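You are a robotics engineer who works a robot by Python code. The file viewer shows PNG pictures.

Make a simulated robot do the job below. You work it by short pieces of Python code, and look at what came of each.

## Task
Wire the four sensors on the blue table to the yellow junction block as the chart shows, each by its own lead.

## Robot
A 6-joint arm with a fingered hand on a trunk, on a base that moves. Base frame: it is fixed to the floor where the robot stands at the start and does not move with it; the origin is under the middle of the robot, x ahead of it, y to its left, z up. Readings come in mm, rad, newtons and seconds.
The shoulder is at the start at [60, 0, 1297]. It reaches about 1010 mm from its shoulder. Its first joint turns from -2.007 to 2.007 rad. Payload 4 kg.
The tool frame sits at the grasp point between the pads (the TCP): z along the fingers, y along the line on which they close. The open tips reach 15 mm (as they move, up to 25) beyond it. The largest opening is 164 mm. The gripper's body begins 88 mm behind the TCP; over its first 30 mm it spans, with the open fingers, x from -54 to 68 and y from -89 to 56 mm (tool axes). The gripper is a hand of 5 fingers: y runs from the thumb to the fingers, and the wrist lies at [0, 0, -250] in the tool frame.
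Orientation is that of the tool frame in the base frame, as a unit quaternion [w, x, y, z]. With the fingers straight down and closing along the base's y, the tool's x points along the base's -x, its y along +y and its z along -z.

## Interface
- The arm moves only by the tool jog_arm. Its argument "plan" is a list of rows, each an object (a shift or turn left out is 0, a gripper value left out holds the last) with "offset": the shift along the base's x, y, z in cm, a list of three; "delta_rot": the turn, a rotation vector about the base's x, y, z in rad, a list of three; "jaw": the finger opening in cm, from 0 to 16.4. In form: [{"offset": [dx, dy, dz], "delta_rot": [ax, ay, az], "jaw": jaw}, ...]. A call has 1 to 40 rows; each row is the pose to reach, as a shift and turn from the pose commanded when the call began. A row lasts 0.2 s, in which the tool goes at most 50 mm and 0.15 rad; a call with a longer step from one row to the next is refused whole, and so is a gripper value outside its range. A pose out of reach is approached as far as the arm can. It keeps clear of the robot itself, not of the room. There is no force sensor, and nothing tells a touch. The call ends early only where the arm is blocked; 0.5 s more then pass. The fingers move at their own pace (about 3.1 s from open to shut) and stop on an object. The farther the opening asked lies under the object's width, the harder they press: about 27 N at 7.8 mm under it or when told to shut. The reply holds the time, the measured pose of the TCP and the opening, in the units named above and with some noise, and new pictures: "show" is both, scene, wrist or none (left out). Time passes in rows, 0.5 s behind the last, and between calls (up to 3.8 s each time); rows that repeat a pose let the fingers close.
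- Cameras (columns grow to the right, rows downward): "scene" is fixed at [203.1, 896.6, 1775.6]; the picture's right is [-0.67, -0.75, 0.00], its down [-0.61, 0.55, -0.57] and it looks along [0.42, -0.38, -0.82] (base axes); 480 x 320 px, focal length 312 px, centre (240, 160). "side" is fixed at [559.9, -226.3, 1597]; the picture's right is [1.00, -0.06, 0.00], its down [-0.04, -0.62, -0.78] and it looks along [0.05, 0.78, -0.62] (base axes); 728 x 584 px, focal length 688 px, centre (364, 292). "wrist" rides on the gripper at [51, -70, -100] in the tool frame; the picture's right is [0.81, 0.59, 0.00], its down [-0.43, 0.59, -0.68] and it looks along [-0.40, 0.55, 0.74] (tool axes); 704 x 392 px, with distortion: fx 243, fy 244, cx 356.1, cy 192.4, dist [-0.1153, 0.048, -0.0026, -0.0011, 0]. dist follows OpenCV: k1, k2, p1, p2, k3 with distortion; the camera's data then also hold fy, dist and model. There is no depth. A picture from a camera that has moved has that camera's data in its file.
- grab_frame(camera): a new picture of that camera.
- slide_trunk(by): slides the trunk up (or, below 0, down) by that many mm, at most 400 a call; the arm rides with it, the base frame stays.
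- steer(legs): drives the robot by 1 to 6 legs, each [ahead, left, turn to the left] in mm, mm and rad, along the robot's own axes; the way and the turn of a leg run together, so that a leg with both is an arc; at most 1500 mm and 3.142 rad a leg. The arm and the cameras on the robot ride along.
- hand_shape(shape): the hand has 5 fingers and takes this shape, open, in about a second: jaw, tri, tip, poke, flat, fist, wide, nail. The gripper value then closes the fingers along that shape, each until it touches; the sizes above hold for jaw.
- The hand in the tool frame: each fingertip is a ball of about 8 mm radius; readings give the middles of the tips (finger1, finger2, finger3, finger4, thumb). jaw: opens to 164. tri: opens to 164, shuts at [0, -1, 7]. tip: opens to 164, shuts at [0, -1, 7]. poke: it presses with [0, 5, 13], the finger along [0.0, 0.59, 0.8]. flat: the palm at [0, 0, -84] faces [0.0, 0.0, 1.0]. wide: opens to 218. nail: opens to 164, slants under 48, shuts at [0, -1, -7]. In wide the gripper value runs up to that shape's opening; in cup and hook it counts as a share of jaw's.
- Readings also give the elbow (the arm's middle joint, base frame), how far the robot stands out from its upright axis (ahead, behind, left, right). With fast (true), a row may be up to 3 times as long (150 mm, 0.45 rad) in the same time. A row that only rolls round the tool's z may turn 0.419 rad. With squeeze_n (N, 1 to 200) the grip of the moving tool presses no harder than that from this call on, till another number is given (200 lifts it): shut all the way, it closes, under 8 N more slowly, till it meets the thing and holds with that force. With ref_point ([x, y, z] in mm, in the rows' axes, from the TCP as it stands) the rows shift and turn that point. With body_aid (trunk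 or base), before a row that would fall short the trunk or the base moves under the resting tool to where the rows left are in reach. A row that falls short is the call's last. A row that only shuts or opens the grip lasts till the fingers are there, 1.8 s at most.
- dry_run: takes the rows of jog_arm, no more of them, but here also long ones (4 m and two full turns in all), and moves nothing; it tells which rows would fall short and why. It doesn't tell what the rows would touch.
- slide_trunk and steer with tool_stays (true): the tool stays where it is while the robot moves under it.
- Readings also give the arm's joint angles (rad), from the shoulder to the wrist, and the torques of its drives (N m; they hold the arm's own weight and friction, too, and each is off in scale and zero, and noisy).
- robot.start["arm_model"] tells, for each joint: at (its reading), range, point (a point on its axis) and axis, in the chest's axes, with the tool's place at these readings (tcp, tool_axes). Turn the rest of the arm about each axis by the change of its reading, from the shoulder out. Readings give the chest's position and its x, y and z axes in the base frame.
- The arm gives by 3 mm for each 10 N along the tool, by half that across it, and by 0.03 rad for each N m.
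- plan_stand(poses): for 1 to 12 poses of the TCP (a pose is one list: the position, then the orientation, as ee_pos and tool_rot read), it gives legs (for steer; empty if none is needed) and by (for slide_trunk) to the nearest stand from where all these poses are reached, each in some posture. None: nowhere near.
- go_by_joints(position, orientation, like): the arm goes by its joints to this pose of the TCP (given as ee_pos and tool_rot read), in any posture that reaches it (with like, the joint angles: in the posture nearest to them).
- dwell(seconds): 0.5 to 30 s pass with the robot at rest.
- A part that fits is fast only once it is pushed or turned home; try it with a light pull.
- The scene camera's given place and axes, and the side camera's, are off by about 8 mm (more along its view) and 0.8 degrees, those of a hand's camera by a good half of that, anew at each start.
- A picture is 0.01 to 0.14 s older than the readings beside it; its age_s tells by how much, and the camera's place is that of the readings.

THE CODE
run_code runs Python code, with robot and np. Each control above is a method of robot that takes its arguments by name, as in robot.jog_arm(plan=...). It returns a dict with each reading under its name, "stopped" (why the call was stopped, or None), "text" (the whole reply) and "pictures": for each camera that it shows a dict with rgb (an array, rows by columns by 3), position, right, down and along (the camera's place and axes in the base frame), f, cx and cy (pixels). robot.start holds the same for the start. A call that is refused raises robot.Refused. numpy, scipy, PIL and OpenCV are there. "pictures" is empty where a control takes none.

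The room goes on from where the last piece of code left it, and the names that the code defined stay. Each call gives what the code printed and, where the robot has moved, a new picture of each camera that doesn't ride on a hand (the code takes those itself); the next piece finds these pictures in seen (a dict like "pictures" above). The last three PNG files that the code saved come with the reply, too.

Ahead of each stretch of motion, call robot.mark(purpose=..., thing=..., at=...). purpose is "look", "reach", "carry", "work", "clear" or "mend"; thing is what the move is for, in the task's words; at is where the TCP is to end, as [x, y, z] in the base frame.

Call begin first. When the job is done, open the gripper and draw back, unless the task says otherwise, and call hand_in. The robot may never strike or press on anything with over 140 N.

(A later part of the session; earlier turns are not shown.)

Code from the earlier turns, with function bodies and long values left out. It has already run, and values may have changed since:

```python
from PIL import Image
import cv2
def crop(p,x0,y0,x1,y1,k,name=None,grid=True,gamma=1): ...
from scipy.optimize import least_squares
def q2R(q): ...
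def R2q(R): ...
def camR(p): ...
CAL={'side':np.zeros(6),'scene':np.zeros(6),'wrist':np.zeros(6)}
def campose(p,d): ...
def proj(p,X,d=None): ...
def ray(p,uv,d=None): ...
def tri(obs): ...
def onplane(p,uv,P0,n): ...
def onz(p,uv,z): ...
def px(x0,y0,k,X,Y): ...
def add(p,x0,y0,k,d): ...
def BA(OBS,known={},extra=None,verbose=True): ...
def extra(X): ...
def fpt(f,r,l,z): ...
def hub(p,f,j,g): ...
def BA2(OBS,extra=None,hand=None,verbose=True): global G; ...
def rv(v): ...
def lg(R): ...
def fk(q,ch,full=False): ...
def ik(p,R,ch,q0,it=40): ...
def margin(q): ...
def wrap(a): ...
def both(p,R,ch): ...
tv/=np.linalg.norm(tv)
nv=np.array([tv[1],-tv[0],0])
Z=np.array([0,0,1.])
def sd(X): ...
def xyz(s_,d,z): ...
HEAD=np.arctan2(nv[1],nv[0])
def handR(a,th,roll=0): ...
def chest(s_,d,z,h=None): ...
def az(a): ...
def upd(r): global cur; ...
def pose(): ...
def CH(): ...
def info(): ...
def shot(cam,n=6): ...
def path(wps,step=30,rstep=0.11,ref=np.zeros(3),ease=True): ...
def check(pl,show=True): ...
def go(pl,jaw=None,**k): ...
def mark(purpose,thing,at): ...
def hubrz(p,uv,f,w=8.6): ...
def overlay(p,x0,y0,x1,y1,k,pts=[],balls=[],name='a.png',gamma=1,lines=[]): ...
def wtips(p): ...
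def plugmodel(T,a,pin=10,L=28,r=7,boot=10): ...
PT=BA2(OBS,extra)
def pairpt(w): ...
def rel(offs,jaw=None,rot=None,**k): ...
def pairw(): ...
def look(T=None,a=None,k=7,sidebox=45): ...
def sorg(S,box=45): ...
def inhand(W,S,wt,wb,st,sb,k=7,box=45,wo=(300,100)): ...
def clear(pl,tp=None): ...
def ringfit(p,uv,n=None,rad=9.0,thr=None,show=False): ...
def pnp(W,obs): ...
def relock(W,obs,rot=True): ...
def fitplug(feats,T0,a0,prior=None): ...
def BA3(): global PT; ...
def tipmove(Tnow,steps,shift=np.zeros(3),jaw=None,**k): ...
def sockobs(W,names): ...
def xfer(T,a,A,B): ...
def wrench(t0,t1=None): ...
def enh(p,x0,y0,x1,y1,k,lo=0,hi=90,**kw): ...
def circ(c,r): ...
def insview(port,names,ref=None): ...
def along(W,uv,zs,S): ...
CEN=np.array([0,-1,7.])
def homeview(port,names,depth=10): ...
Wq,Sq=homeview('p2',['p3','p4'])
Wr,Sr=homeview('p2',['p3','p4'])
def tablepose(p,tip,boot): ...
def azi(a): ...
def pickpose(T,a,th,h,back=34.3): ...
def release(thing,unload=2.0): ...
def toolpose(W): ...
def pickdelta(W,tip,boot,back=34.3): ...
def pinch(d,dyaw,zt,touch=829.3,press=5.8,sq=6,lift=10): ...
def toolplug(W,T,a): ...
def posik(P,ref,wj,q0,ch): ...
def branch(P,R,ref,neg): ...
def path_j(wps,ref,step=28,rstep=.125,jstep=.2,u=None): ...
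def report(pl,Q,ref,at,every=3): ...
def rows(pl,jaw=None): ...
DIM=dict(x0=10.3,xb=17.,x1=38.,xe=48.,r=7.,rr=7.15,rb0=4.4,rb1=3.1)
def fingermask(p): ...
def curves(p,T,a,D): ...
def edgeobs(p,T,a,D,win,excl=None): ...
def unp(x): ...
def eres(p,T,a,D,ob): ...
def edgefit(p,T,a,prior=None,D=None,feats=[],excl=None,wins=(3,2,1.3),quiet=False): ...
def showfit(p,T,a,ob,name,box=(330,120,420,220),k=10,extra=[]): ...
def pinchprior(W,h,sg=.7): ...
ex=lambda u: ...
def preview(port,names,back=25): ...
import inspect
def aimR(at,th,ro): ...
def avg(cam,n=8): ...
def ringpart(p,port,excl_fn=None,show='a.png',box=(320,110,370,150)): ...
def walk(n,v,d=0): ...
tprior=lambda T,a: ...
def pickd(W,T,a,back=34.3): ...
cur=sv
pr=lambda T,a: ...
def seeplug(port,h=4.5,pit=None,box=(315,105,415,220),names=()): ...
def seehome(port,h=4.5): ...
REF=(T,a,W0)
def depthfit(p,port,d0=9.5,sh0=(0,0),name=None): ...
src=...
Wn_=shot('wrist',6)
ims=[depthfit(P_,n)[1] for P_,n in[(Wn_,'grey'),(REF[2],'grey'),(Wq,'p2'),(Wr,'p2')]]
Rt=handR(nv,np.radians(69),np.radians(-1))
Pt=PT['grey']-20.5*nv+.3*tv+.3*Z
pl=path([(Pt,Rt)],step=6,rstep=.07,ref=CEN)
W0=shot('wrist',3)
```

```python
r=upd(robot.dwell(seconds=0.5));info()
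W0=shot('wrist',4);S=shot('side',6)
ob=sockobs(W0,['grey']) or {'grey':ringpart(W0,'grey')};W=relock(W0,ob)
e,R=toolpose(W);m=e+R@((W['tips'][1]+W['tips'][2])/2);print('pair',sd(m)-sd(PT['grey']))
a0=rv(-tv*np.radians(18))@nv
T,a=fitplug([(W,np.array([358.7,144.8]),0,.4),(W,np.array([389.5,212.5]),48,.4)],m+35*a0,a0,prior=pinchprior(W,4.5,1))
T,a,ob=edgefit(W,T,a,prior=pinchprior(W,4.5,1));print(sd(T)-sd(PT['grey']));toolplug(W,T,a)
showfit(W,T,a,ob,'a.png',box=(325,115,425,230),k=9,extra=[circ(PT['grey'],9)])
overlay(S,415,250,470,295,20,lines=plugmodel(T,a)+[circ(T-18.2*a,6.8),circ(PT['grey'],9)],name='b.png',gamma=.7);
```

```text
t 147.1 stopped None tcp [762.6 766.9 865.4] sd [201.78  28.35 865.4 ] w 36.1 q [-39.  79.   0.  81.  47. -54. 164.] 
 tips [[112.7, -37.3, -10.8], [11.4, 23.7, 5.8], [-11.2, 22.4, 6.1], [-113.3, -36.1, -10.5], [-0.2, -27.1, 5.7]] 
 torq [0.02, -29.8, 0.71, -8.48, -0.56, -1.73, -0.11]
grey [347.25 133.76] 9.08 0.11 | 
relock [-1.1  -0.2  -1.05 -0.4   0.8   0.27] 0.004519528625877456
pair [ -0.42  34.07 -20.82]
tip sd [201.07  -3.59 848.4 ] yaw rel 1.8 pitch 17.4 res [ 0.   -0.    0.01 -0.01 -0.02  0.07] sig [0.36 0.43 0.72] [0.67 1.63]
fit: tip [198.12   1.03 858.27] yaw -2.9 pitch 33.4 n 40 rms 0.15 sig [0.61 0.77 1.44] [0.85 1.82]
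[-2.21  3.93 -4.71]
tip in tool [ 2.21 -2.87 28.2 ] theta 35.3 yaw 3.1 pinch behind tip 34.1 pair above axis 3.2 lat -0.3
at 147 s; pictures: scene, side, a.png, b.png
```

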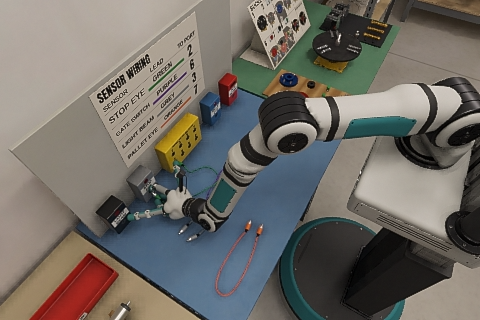

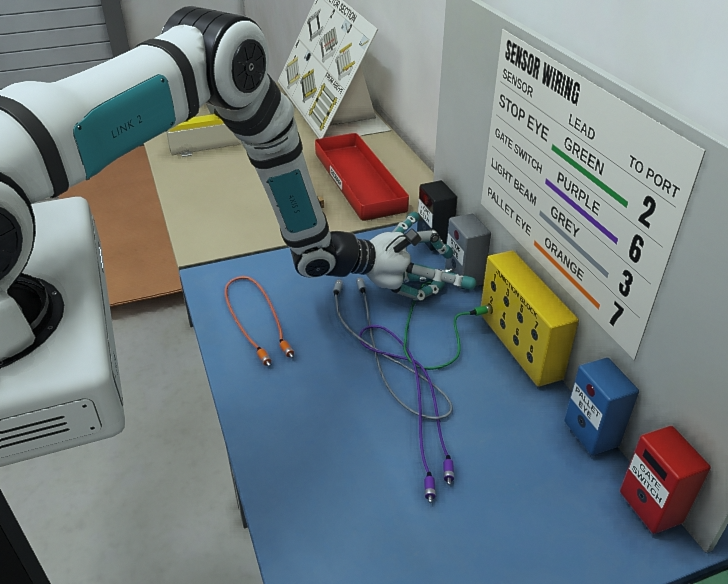

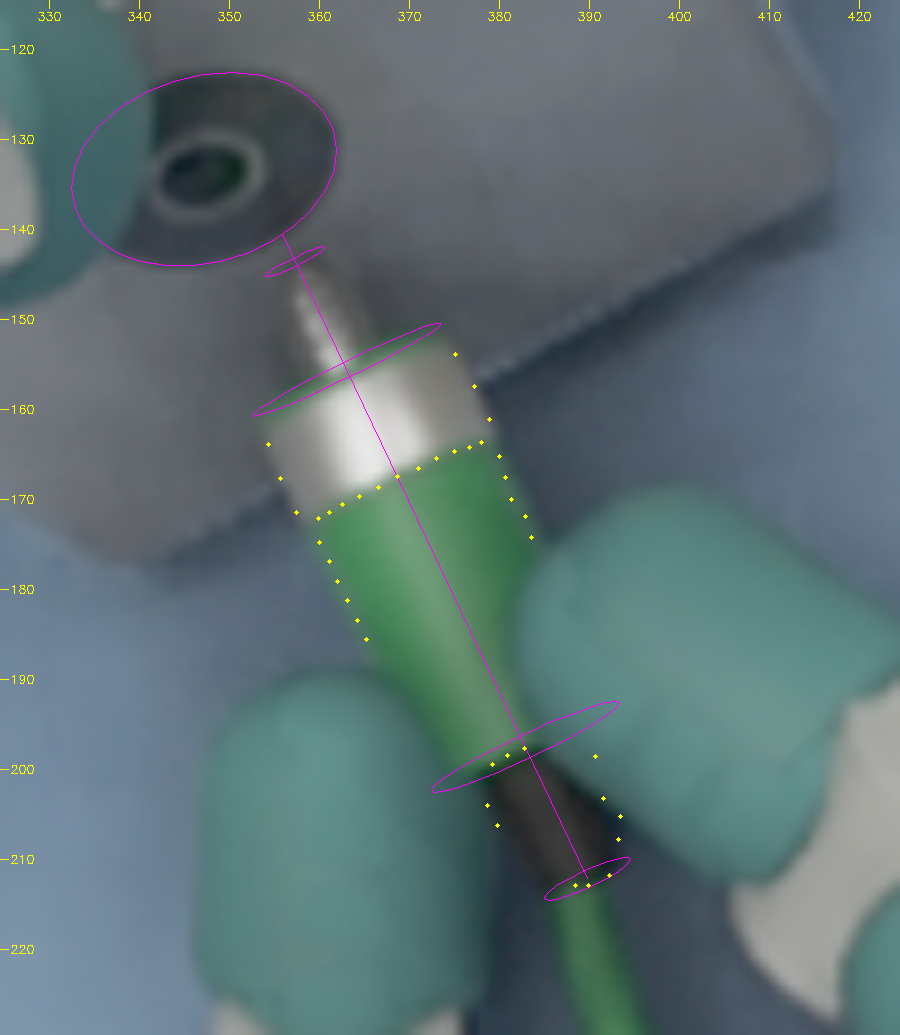

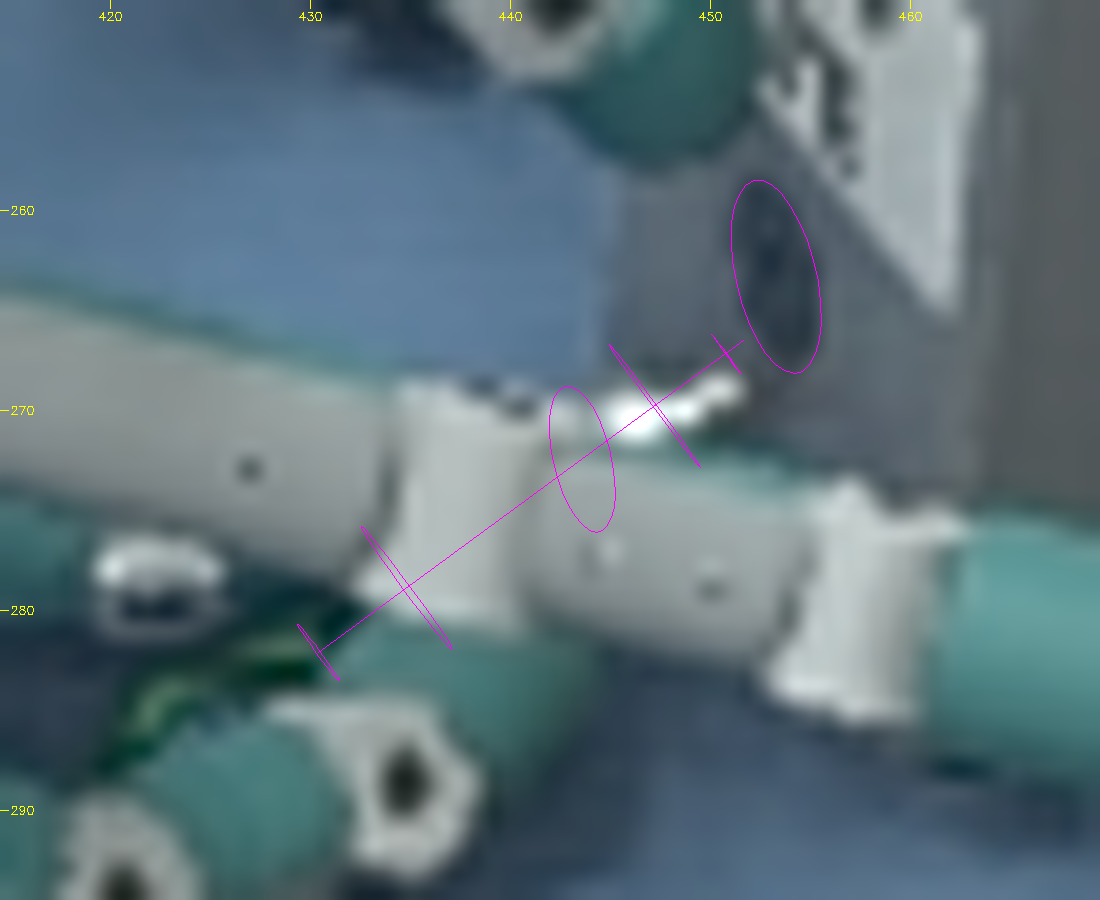

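```python
ref=(W['tips'][1]+W['tips'][2])/2;P0=pairw()
Rg=handR(nv,np.radians(52));Pg=PT['grey']-58*nv;Pg[2]=831.3
Pm=P0-14*nv+1*Z
pl=path([(Pm,handR(nv,np.radians(57))),(Pg,Rg)],step=7,rstep=.07,ref=ref);check(pl);clear(pl)
mark('mend','green lead plug',pl[-1][0])
go(pl)
print('pair',sd(pairw()))
W0=shot('wrist',3);crop(W0,320,110,440,240,8,name='a.png',gamma=.6);
```

```text
rows 7 margin deg 8.6 err 0.0 max dq 0.07 min|j6| 36.0 end q [-37.  73.   0.  85.  55. -36. 157.] wrist min d,z 243.0 961.0
tips min d [25. 33. 32. 26. 14.] min z [889. 831. 832. 888. 871.]
t 149.0 stopped None tcp [748.2 759.5 854.6] sd [198.9   44.28 854.6 ] w 36.5 q [-37.  72.   0.  85.  54. -36. 157.] 
 tips [[112.7, -37.3, -10.8], [11.7, 20.6, 5.8], [-12.0, 20.1, 4.9], [-113.3, -36.1, -10.5], [-0.2, -27.1, 5.7]] 
 torq [-1.41, -27.44, 0.75, -7.0, -0.25, -0.99, -0.13]
 miss [ 1.71 -1.08  1.47] [ 0.12 -0.16  0.11]
pair [199.06  52.53 835.24]
at 150 s; pictures: scene, side, a.png
```

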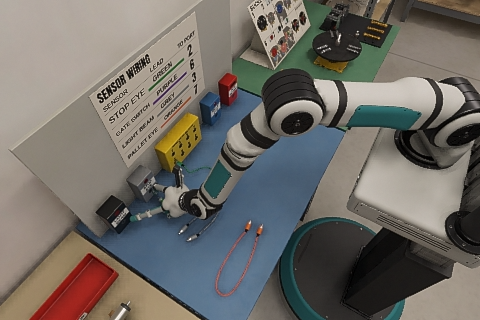

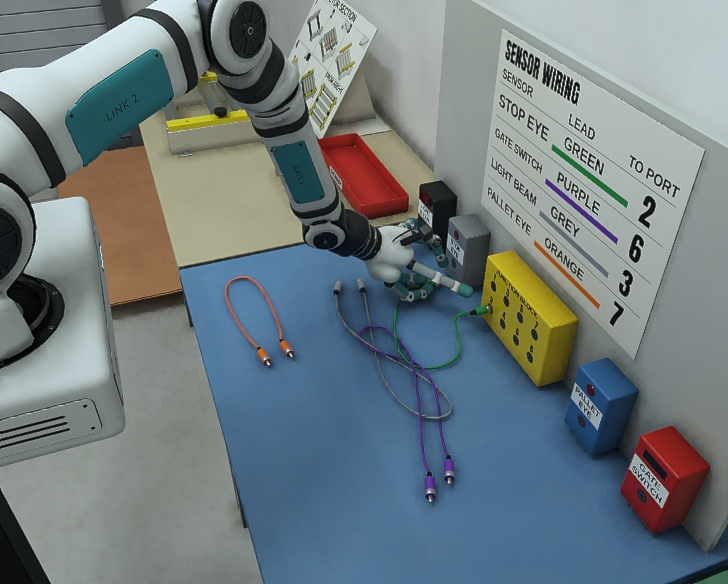

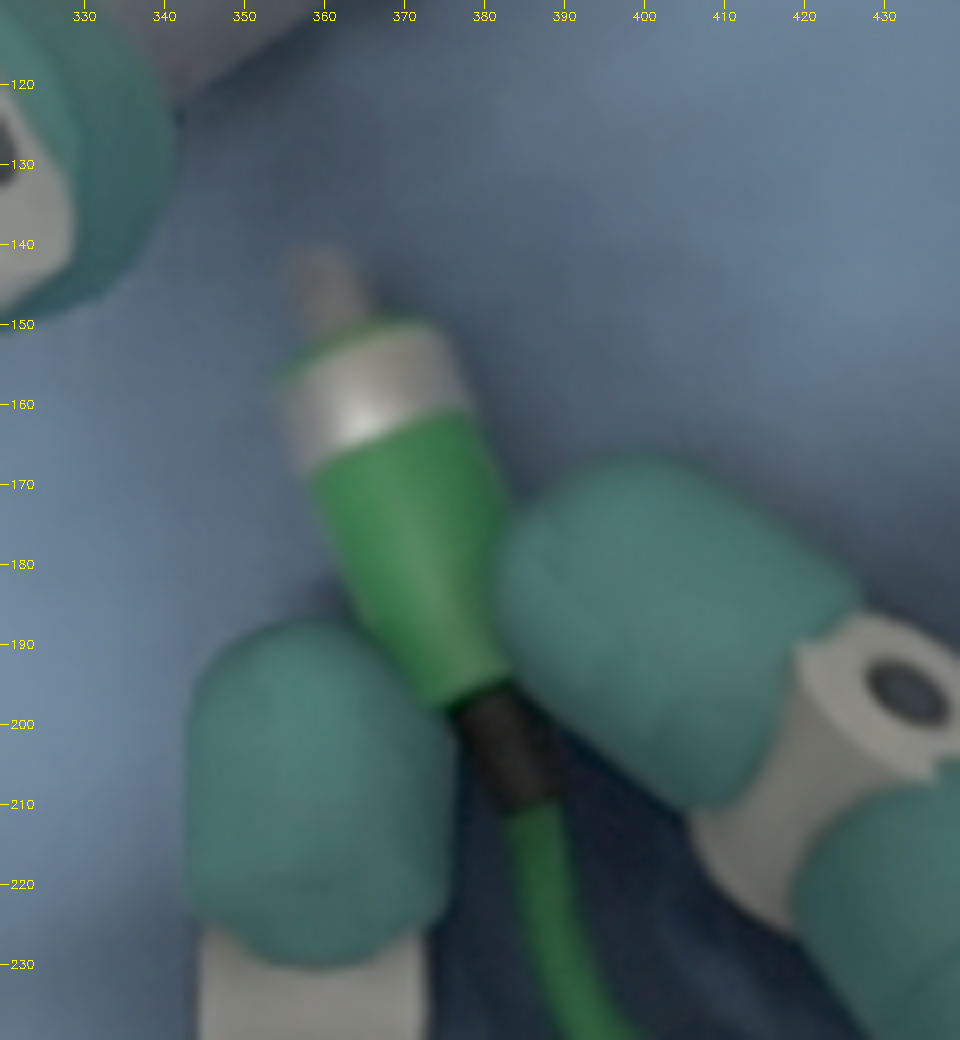

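```python
r=rel([-1.0*Z,-1.5*Z],jaw=[37,37],squeeze_n=1);print(r['text'][:300]);print('pair',sd(pairw()))
W0=shot('wrist',3);crop(W0,320,110,440,240,8,name='a.png',gamma=.6);
```

```text
t 150.5 stopped None tcp [749.6 760.5 854.6] sd [199.45  42.65 854.6 ] w 37.7 q [-37.  72.   0.  85.  54. -36. 157.] 
 tips [[112.7, -37.3, -10.8], [14.8, 21.3, 6.1], [-14.4, 21.6, 6.7], [-113.3, -36.1, -10.5], [-0.2, -27.1, 5.7]] 
 torq [-0.85, -26.93, 0.76, -6.92, -0.21, -0.94, -0.14]
time_s: 150.5
ee_pos: [749.6, 760.5, 854.6]
tool_rot: [-0.354, 0.722, -0.534, 0.261]
width: 37.7
shape: tri
fingertips: [[112.7, -37.3, -10.8], [14.8, 21.3, 6.1], [-14.4, 21.6, 6.7], [-113.3, -36.1, -10.5], [-0.2, -27.1, 5.7]]
joint angles: [-0.649, 1.265, 0.0, 1.482, 0.948, -0.63, 2.74]
joint torqu
pair [199.26  50.74 833.73]
at 151 s; pictures: scene, side, a.png
```

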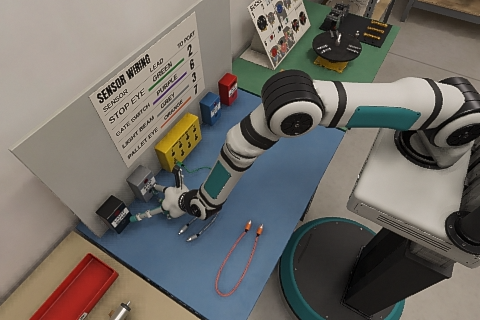

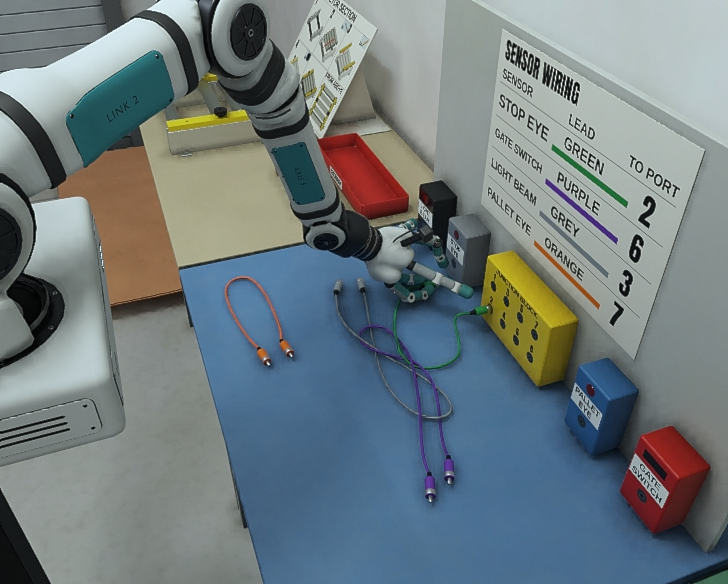

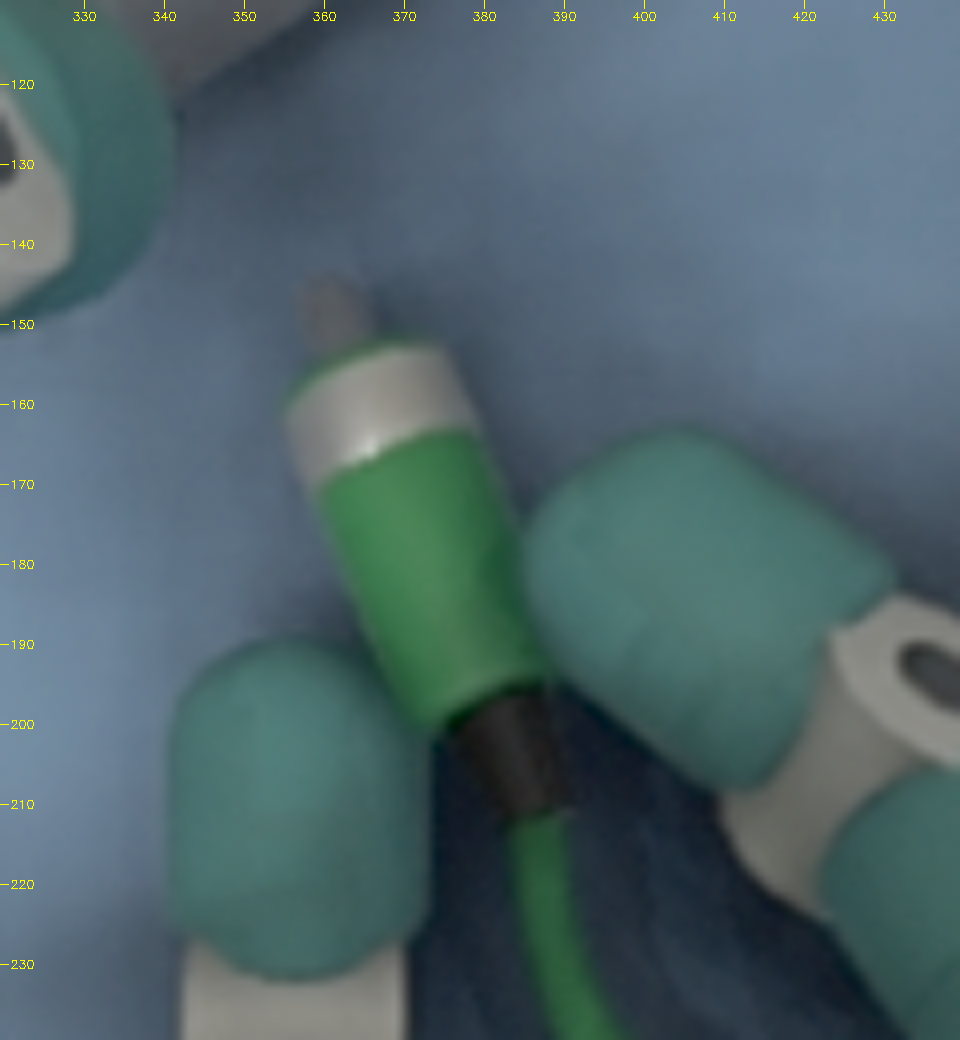

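```python
T,a=tablepose(W0,np.array([359.3,143.6]),np.array([387,211]))
T,a,ob=edgefit(W0,T,a,prior=tprior);toolplug(W0,T,a);print(sd(toolpose(W0)[0])-sd(pose()[0]))
showfit(W0,T,a,ob,'a.png',box=(335,130,425,220),k=10)
```

```text
tip [200.81  15.61 827.8 ] len 47.0 az rel -0.5
fit: tip [201.11  16.15 827.59] yaw -0.5 pitch 0.0 n 49 rms 0.22 sig [0.09 0.17 0.1 ] [0.33 0.17]
tip in tool [-0.42  4.33 36.27] theta 52.1 yaw 0.4 pinch behind tip 34.1 pair above axis 4.9 lat 0.9
[ 1.27 -0.55 -1.3 ]
at 151 s; pictures: a.png
```

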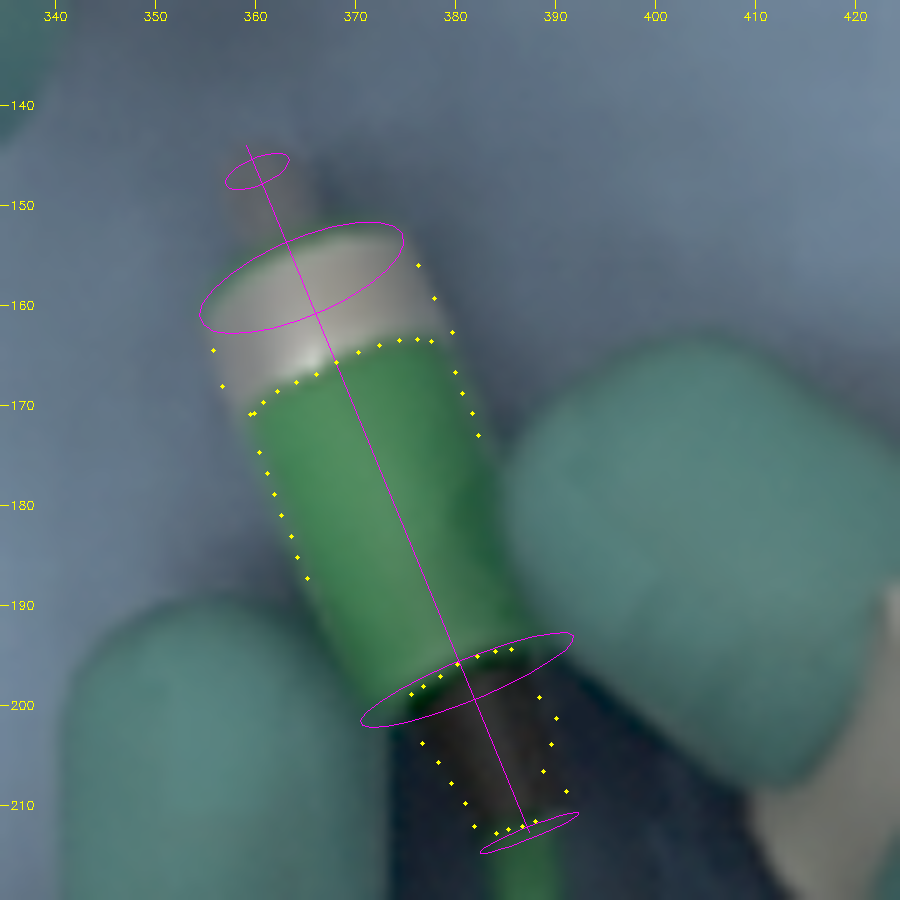

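```python
ref=pairpt(37);e,R=pose();C=e+R@ref;zt=C[2]-.6;h=zt-829.3;print(h)
w=-tv*np.radians(3);d=-1.6*nv+.6*tv
dz=[h*.6,h+.8,h+2.2,h+3.6,h+5,h+6.2,h+7.2,h+7.6];jw=[37,37,33,29,25,21,16,12]
mark('mend','green lead plug',e+d-Z*dz[-1])
tipmove(C,[(d*min(1,.6+i)-Z*z_,w*min(1,.6+i)) for i,z_ in enumerate(dz)],jaw=jw,squeeze_n=12)
upd(robot.dwell(seconds=1.0));info();print('pair',sd(pairw()))
W1=shot('wrist',3);S1=shot('side',4)
T1,a1,ob=edgefit(W1,T+5*nv,a,prior=tprior,wins=(6,3,2,1.3));toolplug(W1,T1,a1)
showfit(W1,T1,a1,ob,'a.png',box=(330,120,430,220),k=10)
overlay(S1,405,260,455,300,20,lines=plugmodel(T1,a1),name='b.png',gamma=.6);
```

```text
3.7781214349365655
t 154.7 stopped None tcp [745.5 760.9 844.5] sd [201.03  46.45 844.5 ] w 12.0 q [-38.  75.   0.  84.  52. -41. 160.] 
 tips [[111.7, -36.1, -9.1], [8.8, 5.1, 4.1], [-8.3, 4.4, 3.7], [-111.6, -35.9, -8.7], [-0.1, -13.2, 6.1]] 
 torq [-1.37, -22.91, 0.98, -4.11, -0.01, 0.22, -0.14]
t 155.8 stopped None tcp [747.7 760.9 844.5] sd [200.38  44.35 844.5 ] w 13.0 q [-38.  75.   0.  84.  52. -40. 160.] 
 tips [[111.2, -37.3, -10.4], [11.7, 13.6, 7.5], [-12.1, 13.1, 8.4], [-112.0, -35.8, -10.1], [0.1, -14.5, 6.7]] 
 torq [-1.3, -20.96, 0.84, -3.1, 0.12, 0.72, -0.13]
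pair [200.59  45.36 829.  ]
fit: tip [200.22  12.42 827.59] yaw -0.5 pitch -0.0 n 39 rms 0.14 sig [0.09 0.18 0.1 ] [0.3  0.17]
tip in tool [ 0.24 -2.32 36.91] theta 55.6 yaw 0.4 pinch behind tip 32.8 pair above axis 3.4 lat -0.2
at 156 s; pictures: scene, side, a.png, b.png
```

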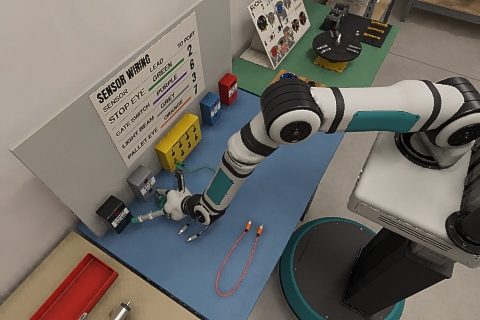

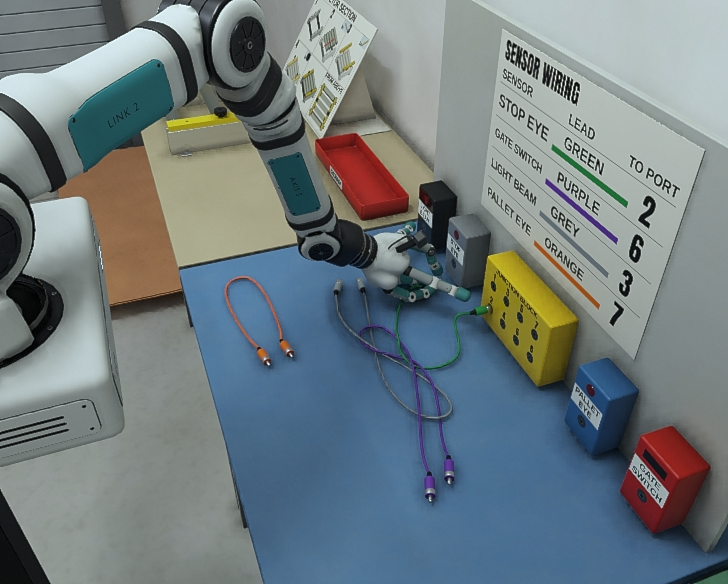

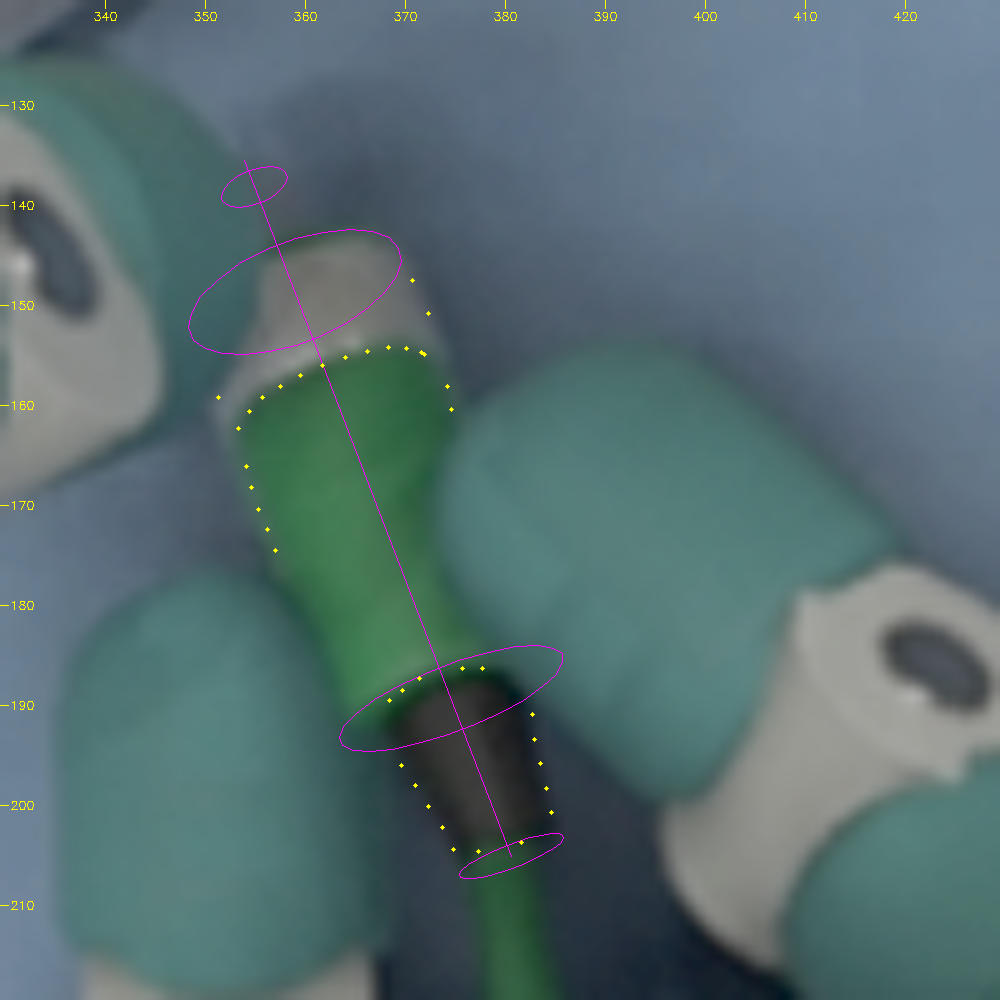

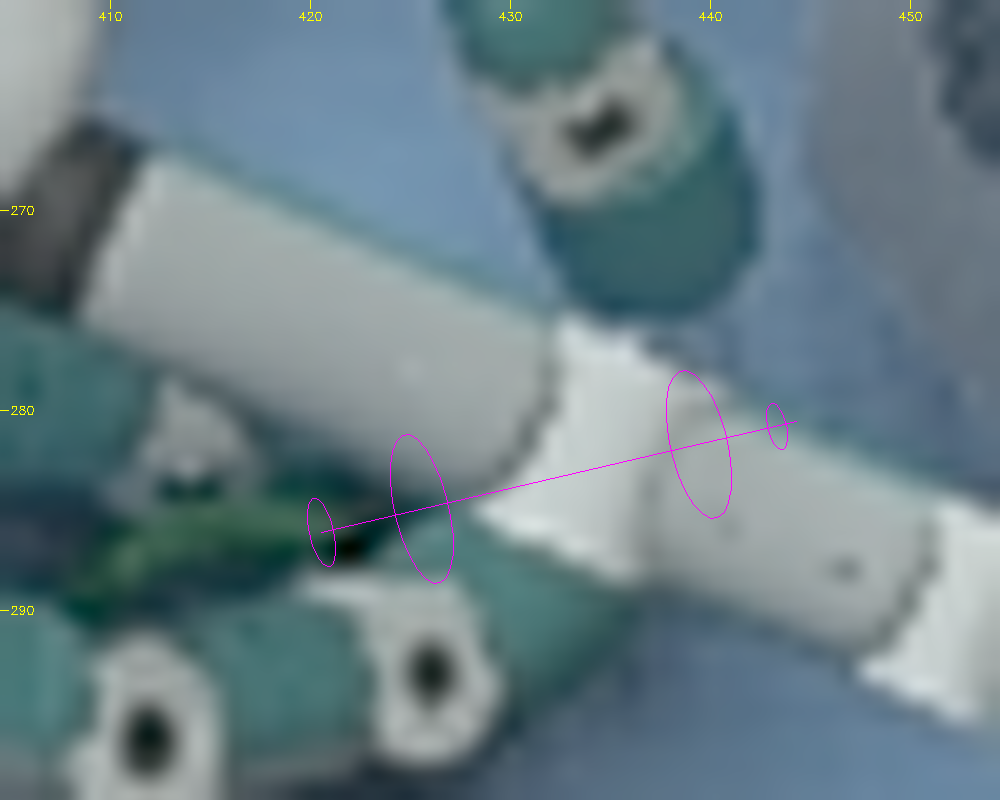

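```python
REF=(T1,a1,W1)
tgt=PT['grey']-13*nv+1.8*Z;D=tgt-T1;w=Z*wrap(HEAD-azi(a1));Dh=D*[1,1,0];Dz=D*[0,0,1]
v=np.array([.1,.3,.55,.78,.93,1])
mark('carry','green lead plug to STOP EYE socket',pose()[0]+D)
tipmove(T1,[(Dh*y+Dz*y,w*y) for y in v])
def seeplug(port,h=4.5,pit=None,box=(315,100,415,220),names=None,uv=None,n=3):
    W0=shot('wrist',n);S=shot('side',4)
    ob=sockobs(W0,names or [port])
    if uv is not None: ob[port]=np.array(uv)
    W=relock(W0,ob) if ob else dict(W0,shift=np.zeros(3))
    T0,a0=xfer(*REF,W);print('pred',sd(T0)-sd(PT[port]),'yaw',np.degrees(wrap(azi(a0)-HEAD)).round(1),'pitch',np.degrees(np.arcsin(a0[2])).round(1))
    p0=np.degrees(np.arcsin(a0[2])) if pit is None else pit
    T,a,ob=edgefit(W,T0,a0,prior=lambda T,a:np.r_[pinchprior(W,h,1.)(T,a),(np.degrees(np.arcsin(a[2]))-p0)/.2]);print(sd(T)-sd(PT[port]));toolplug(W,T,a)
    showfit(W,T,a,ob,'a.png',box=box,k=9,extra=[circ(PT[port],3),circ(PT[port],9)])
    u,v=proj(S,T-22*a).astype(int)
    overlay(S,u-21,v-15,u+21,v+15,26,pts=[PT[port]],lines=plugmodel(T,a)+[circ(PT[port],9),circ(T-18.2*a,6.8)],name='b.png',gamma=.7)
    Image.fromarray(np.hstack([crop(P_,335,125,400,215,10,gamma=.6) for P_ in (REF[2],W)])).save('c.png')
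    return W,S,T,a,T0,a0
W,S,T,a,T0,a0=seeplug('grey')
```

```text
t 158.2 stopped None tcp [747.6 761.  878.9] sd [200.51  44.41 878.9 ] w 12.5 q [-38.  70.   0.  88.  52. -39. 159.] 
 tips [[111.2, -37.3, -10.4], [11.0, 11.2, 7.2], [-11.2, 11.1, 7.2], [-112.0, -35.8, -10.1], [-0.7, -13.9, 5.9]] 
 torq [-1.21, -27.77, 0.87, -6.83, -0.31, -1.11, -0.1]
grey [342.35 114.68] 9.13 0.07 | 
relock [-0.09 -0.42 -0.3  -0.31  0.13 -0.09] 0.0018746950806303175
pred [-0.78 15.46 -3.58] yaw -0.1 pitch -0.5
fit: tip [198.88  12.61 860.34] yaw -1.1 pitch -0.4 n 37 rms 0.13 sig [0.15 0.3  0.48] [0.33 0.2 ]
[-1.45 15.51 -2.65]
tip in tool [ 0.91 -3.06 36.34] theta 55.6 yaw 1.3 pinch behind tip 32.1 pair above axis 4.7 lat -0.3
at 158 s; pictures: scene, side, a.png, b.png, c.png
```

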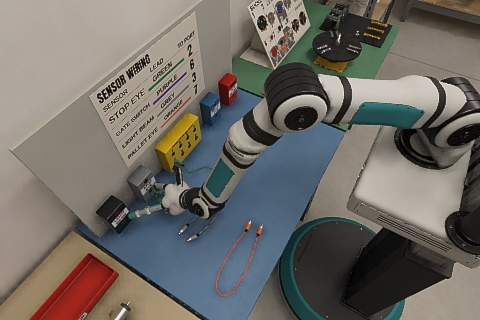

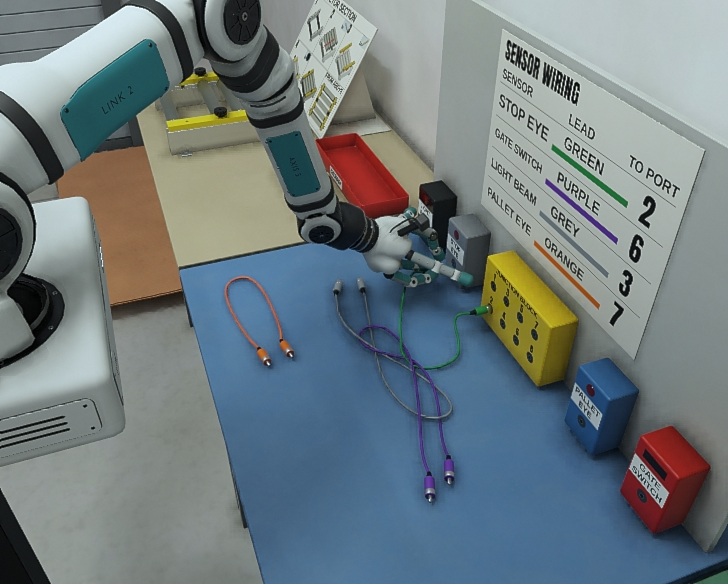

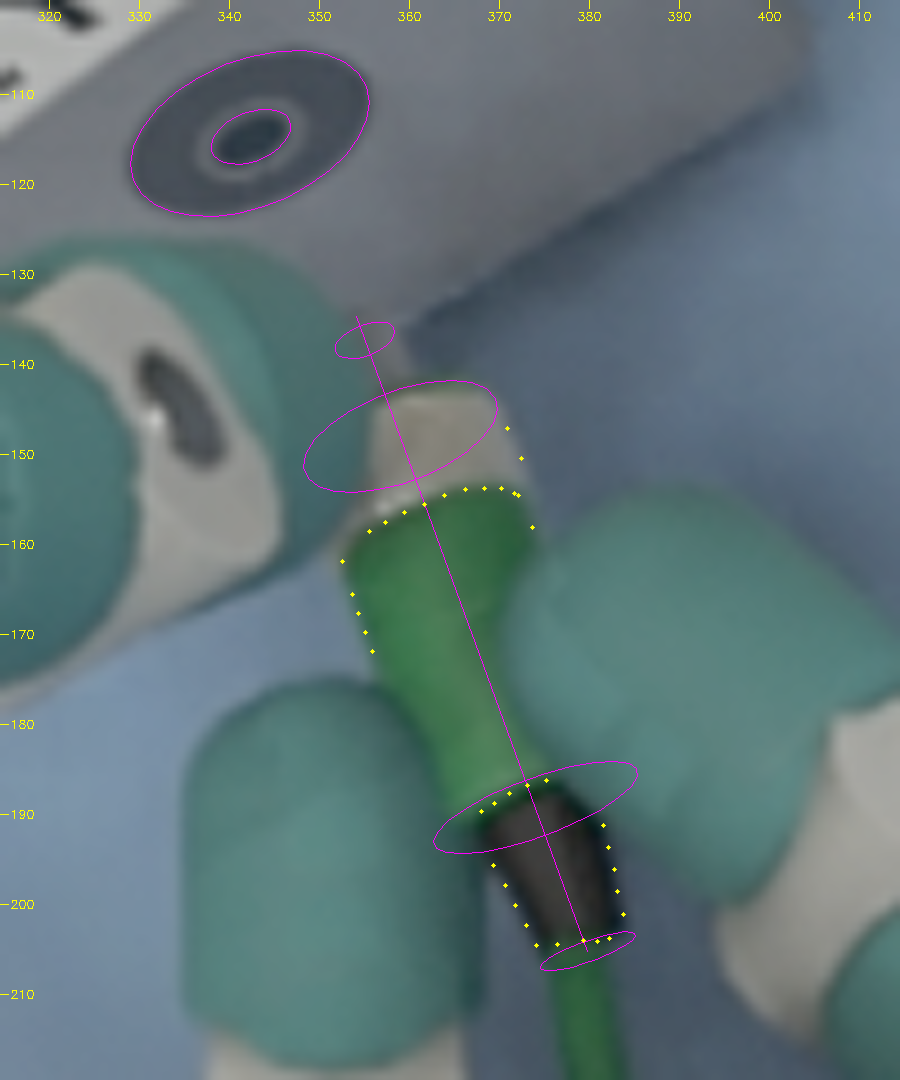

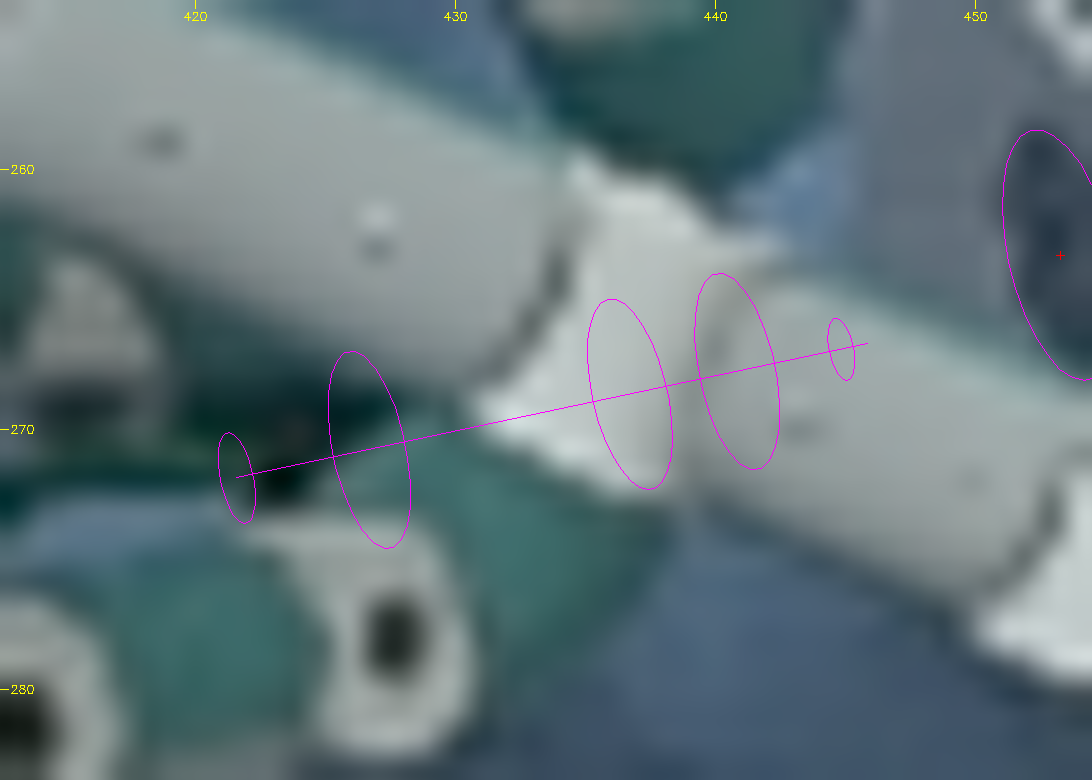

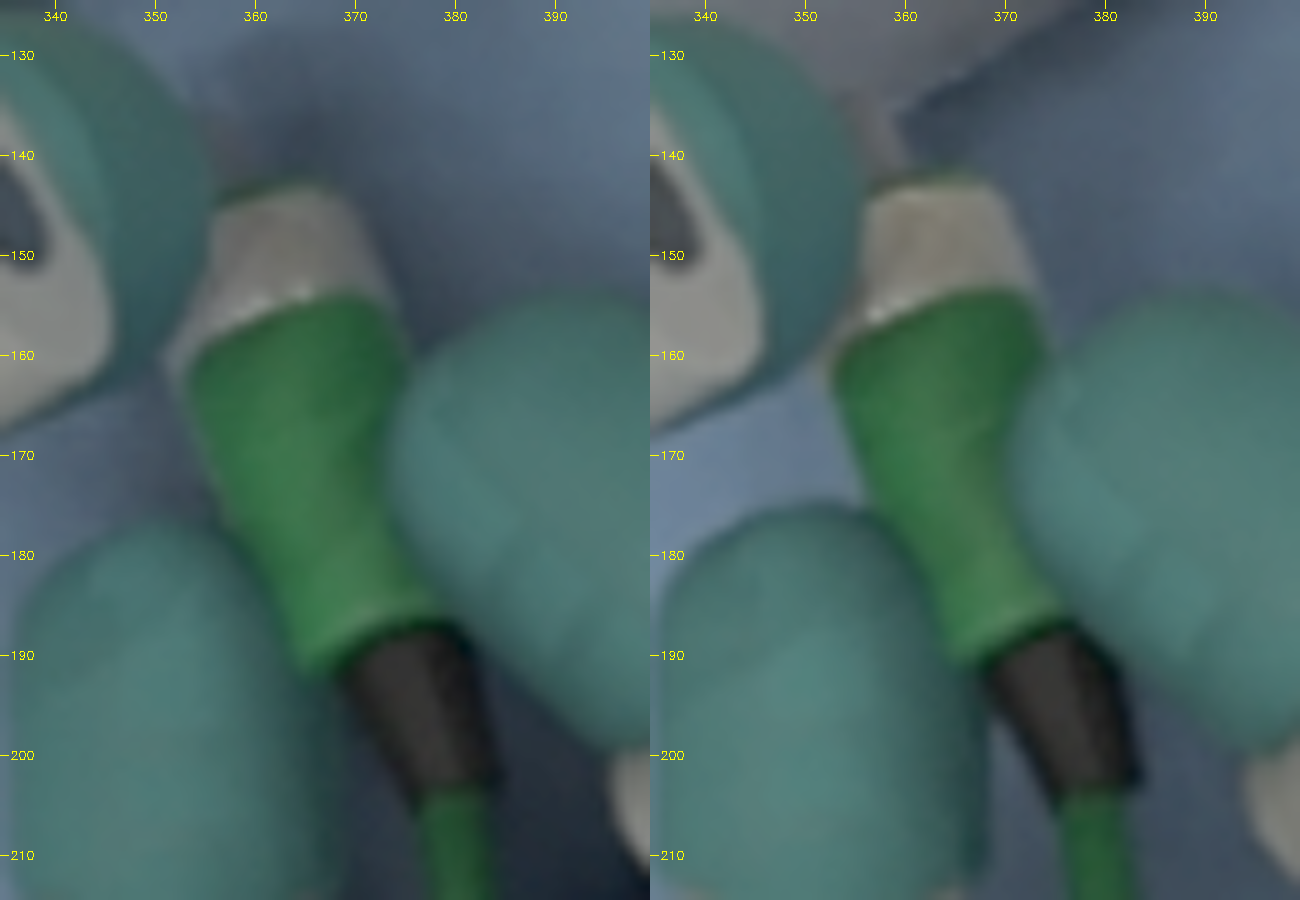

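```python
REF=(T+.4*Z,a,W);tq0=np.array(cur['joint torques']);w=Z*np.radians(.9);c=1.2*tv+2.2*Z
mark('work','green lead plug into STOP EYE socket',pose()[0]+25*nv+c)
tipmove(T,[(c*.6+4*nv,w*.6),(c+9*nv,w),(c+13.5*nv,w),(c+16.5*nv,w),(c+19.5*nv+.3*Z,w),(c+22*nv+.6*Z,w)],shift=toolpose(W)[0]-pose()[0]);wrench(tq0)
print('pair',sd(pairw())-sd(PT['grey']))
W0,S,T,a=seehome('grey')
```

```text
t 159.9 stopped None tcp [765.8 766.3 880.6] sd [200.27  25.46 880.6 ] w 12.7 q [-36.  70.   0.  85.  52. -37. 156.] 
 tips [[111.2, -37.3, -10.4], [10.8, 12.1, 7.1], [-10.5, 11.6, 7.8], [-112.0, -35.8, -10.1], [-0.7, -13.9, 5.9]] 
 torq [1.22, -30.95, 0.8, -10.5, -0.61, -1.9, -0.12]
force by hand: push 9.1 left 1.1 up -1.8
pair [-0.29 29.15  3.64]
fit: tip [200.92  -5.2  862.37] yaw 1.0 pitch 0.1 n 38 rms 0.2 sig [0.15 0.31 0.49] [0.33 0.22]
[ 0.59 -2.3  -0.61]
tip in tool [ 0.46 -3.29 35.13] theta 54.6 yaw 0.1 pinch behind tip 31.3 pair above axis 3.7 lat -0.2
at 160 s; pictures: scene, side, a.png, b.png
```

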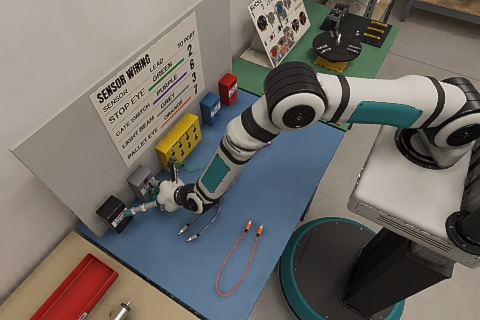

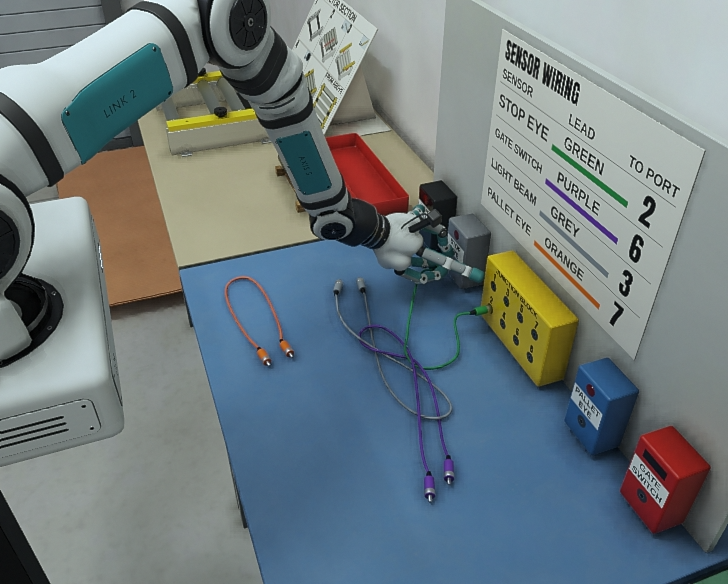

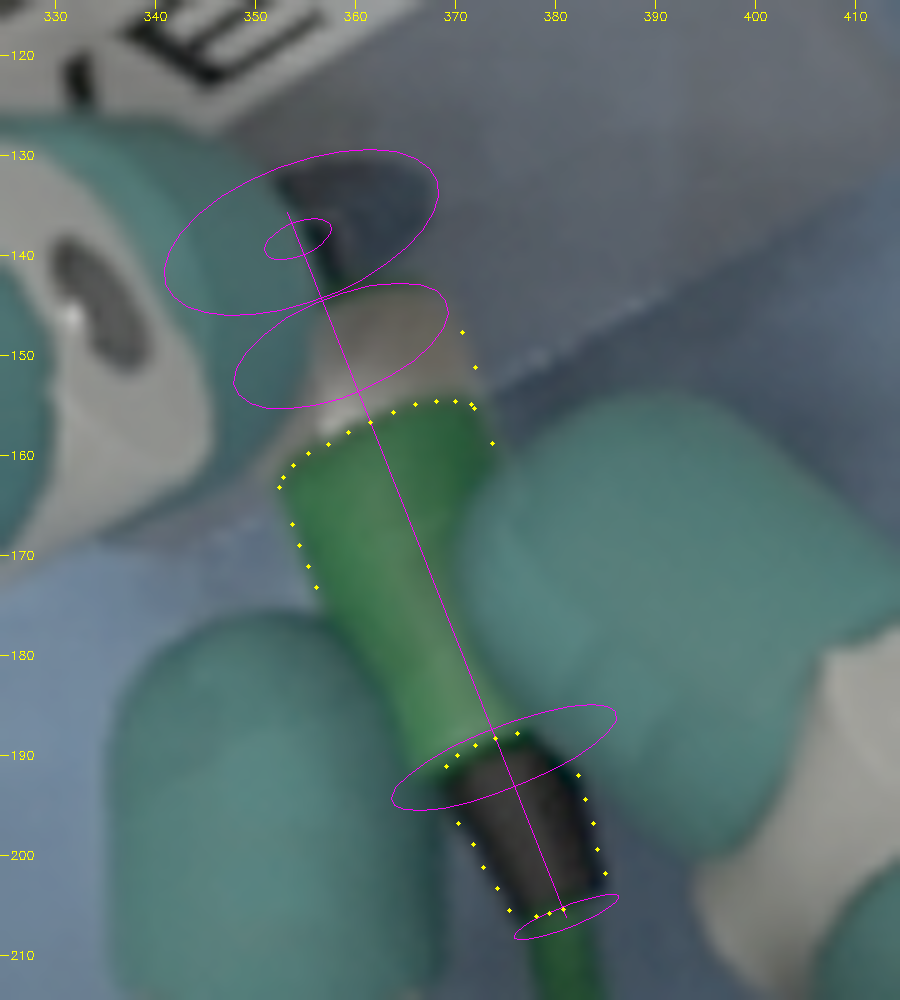

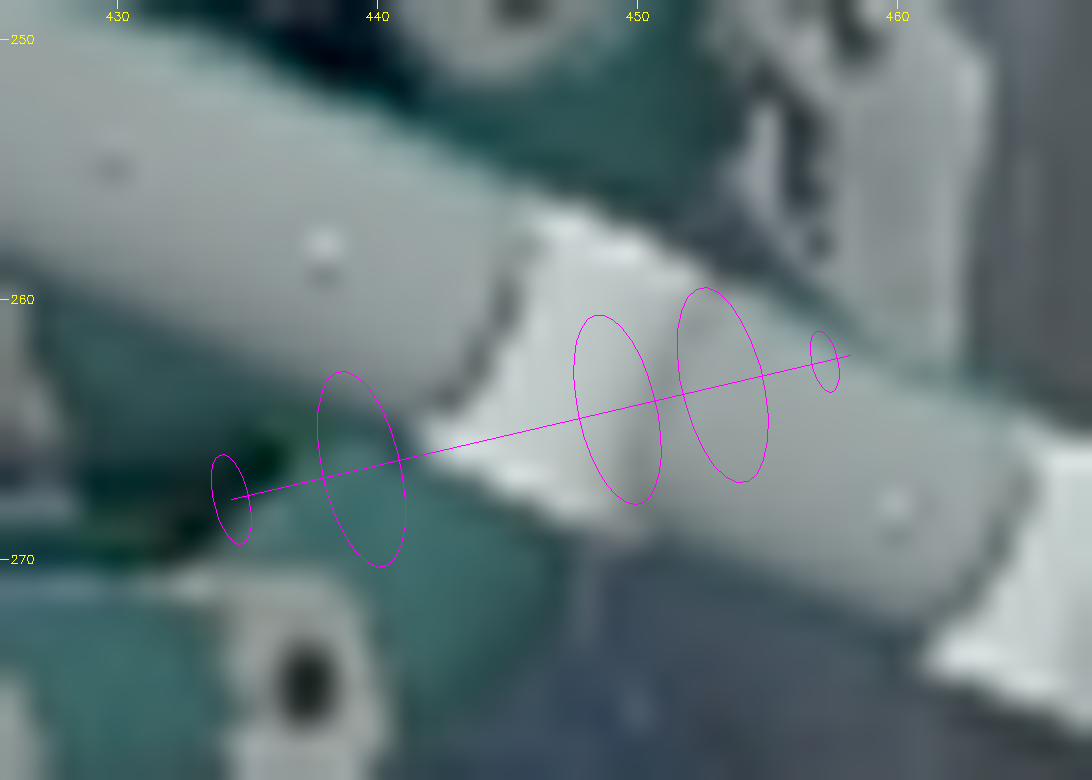

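```python
REF=(T,a,W0);w=-tv*np.radians(1)
tipmove(pairw(),[(1*nv+.9*Z+.2*tv,w*.5),(3*nv+1.4*Z+.3*tv,w*1.5),(5*nv+1.6*Z+.3*tv,w*3.5),(6.3*nv+1.7*Z+.3*tv,w*6.5),(7*nv+1.8*Z+.3*tv,w*9.5),(7.5*nv+1.8*Z+.3*tv,w*12)]);wrench(tq0)
print('pair',sd(pairw())-sd(PT['grey']))
W0=shot('wrist',4);dp,cc=depthfit(W0,'grey',d0=6.5);Image.fromarray(cc).save('b.png');crop(W0,320,110,420,230,8,name='a.png',gamma=.6);
```

```text
t 161.6 stopped None tcp [765.3 766.4 880.1] sd [200.51  25.91 880.1 ] w 12.8 q [-38.  75.   0.  84.  45. -50. 164.] 
 tips [[111.2, -37.3, -10.4], [10.6, 13.0, 8.2], [-11.0, 12.7, 7.4], [-112.0, -35.8, -10.1], [-0.7, -13.9, 5.9]] 
 torq [3.37, -34.98, 0.69, -14.56, -1.08, -3.32, -0.12]
force by hand: push 17.4 left 1.8 up 1.3
pair [ 0.33 26.98  2.2 ]
grey depth 3.19 shift [-1.41 -0.97] n 12 15 rms 0.18
at 162 s; pictures: scene, side, b.png, a.png
```

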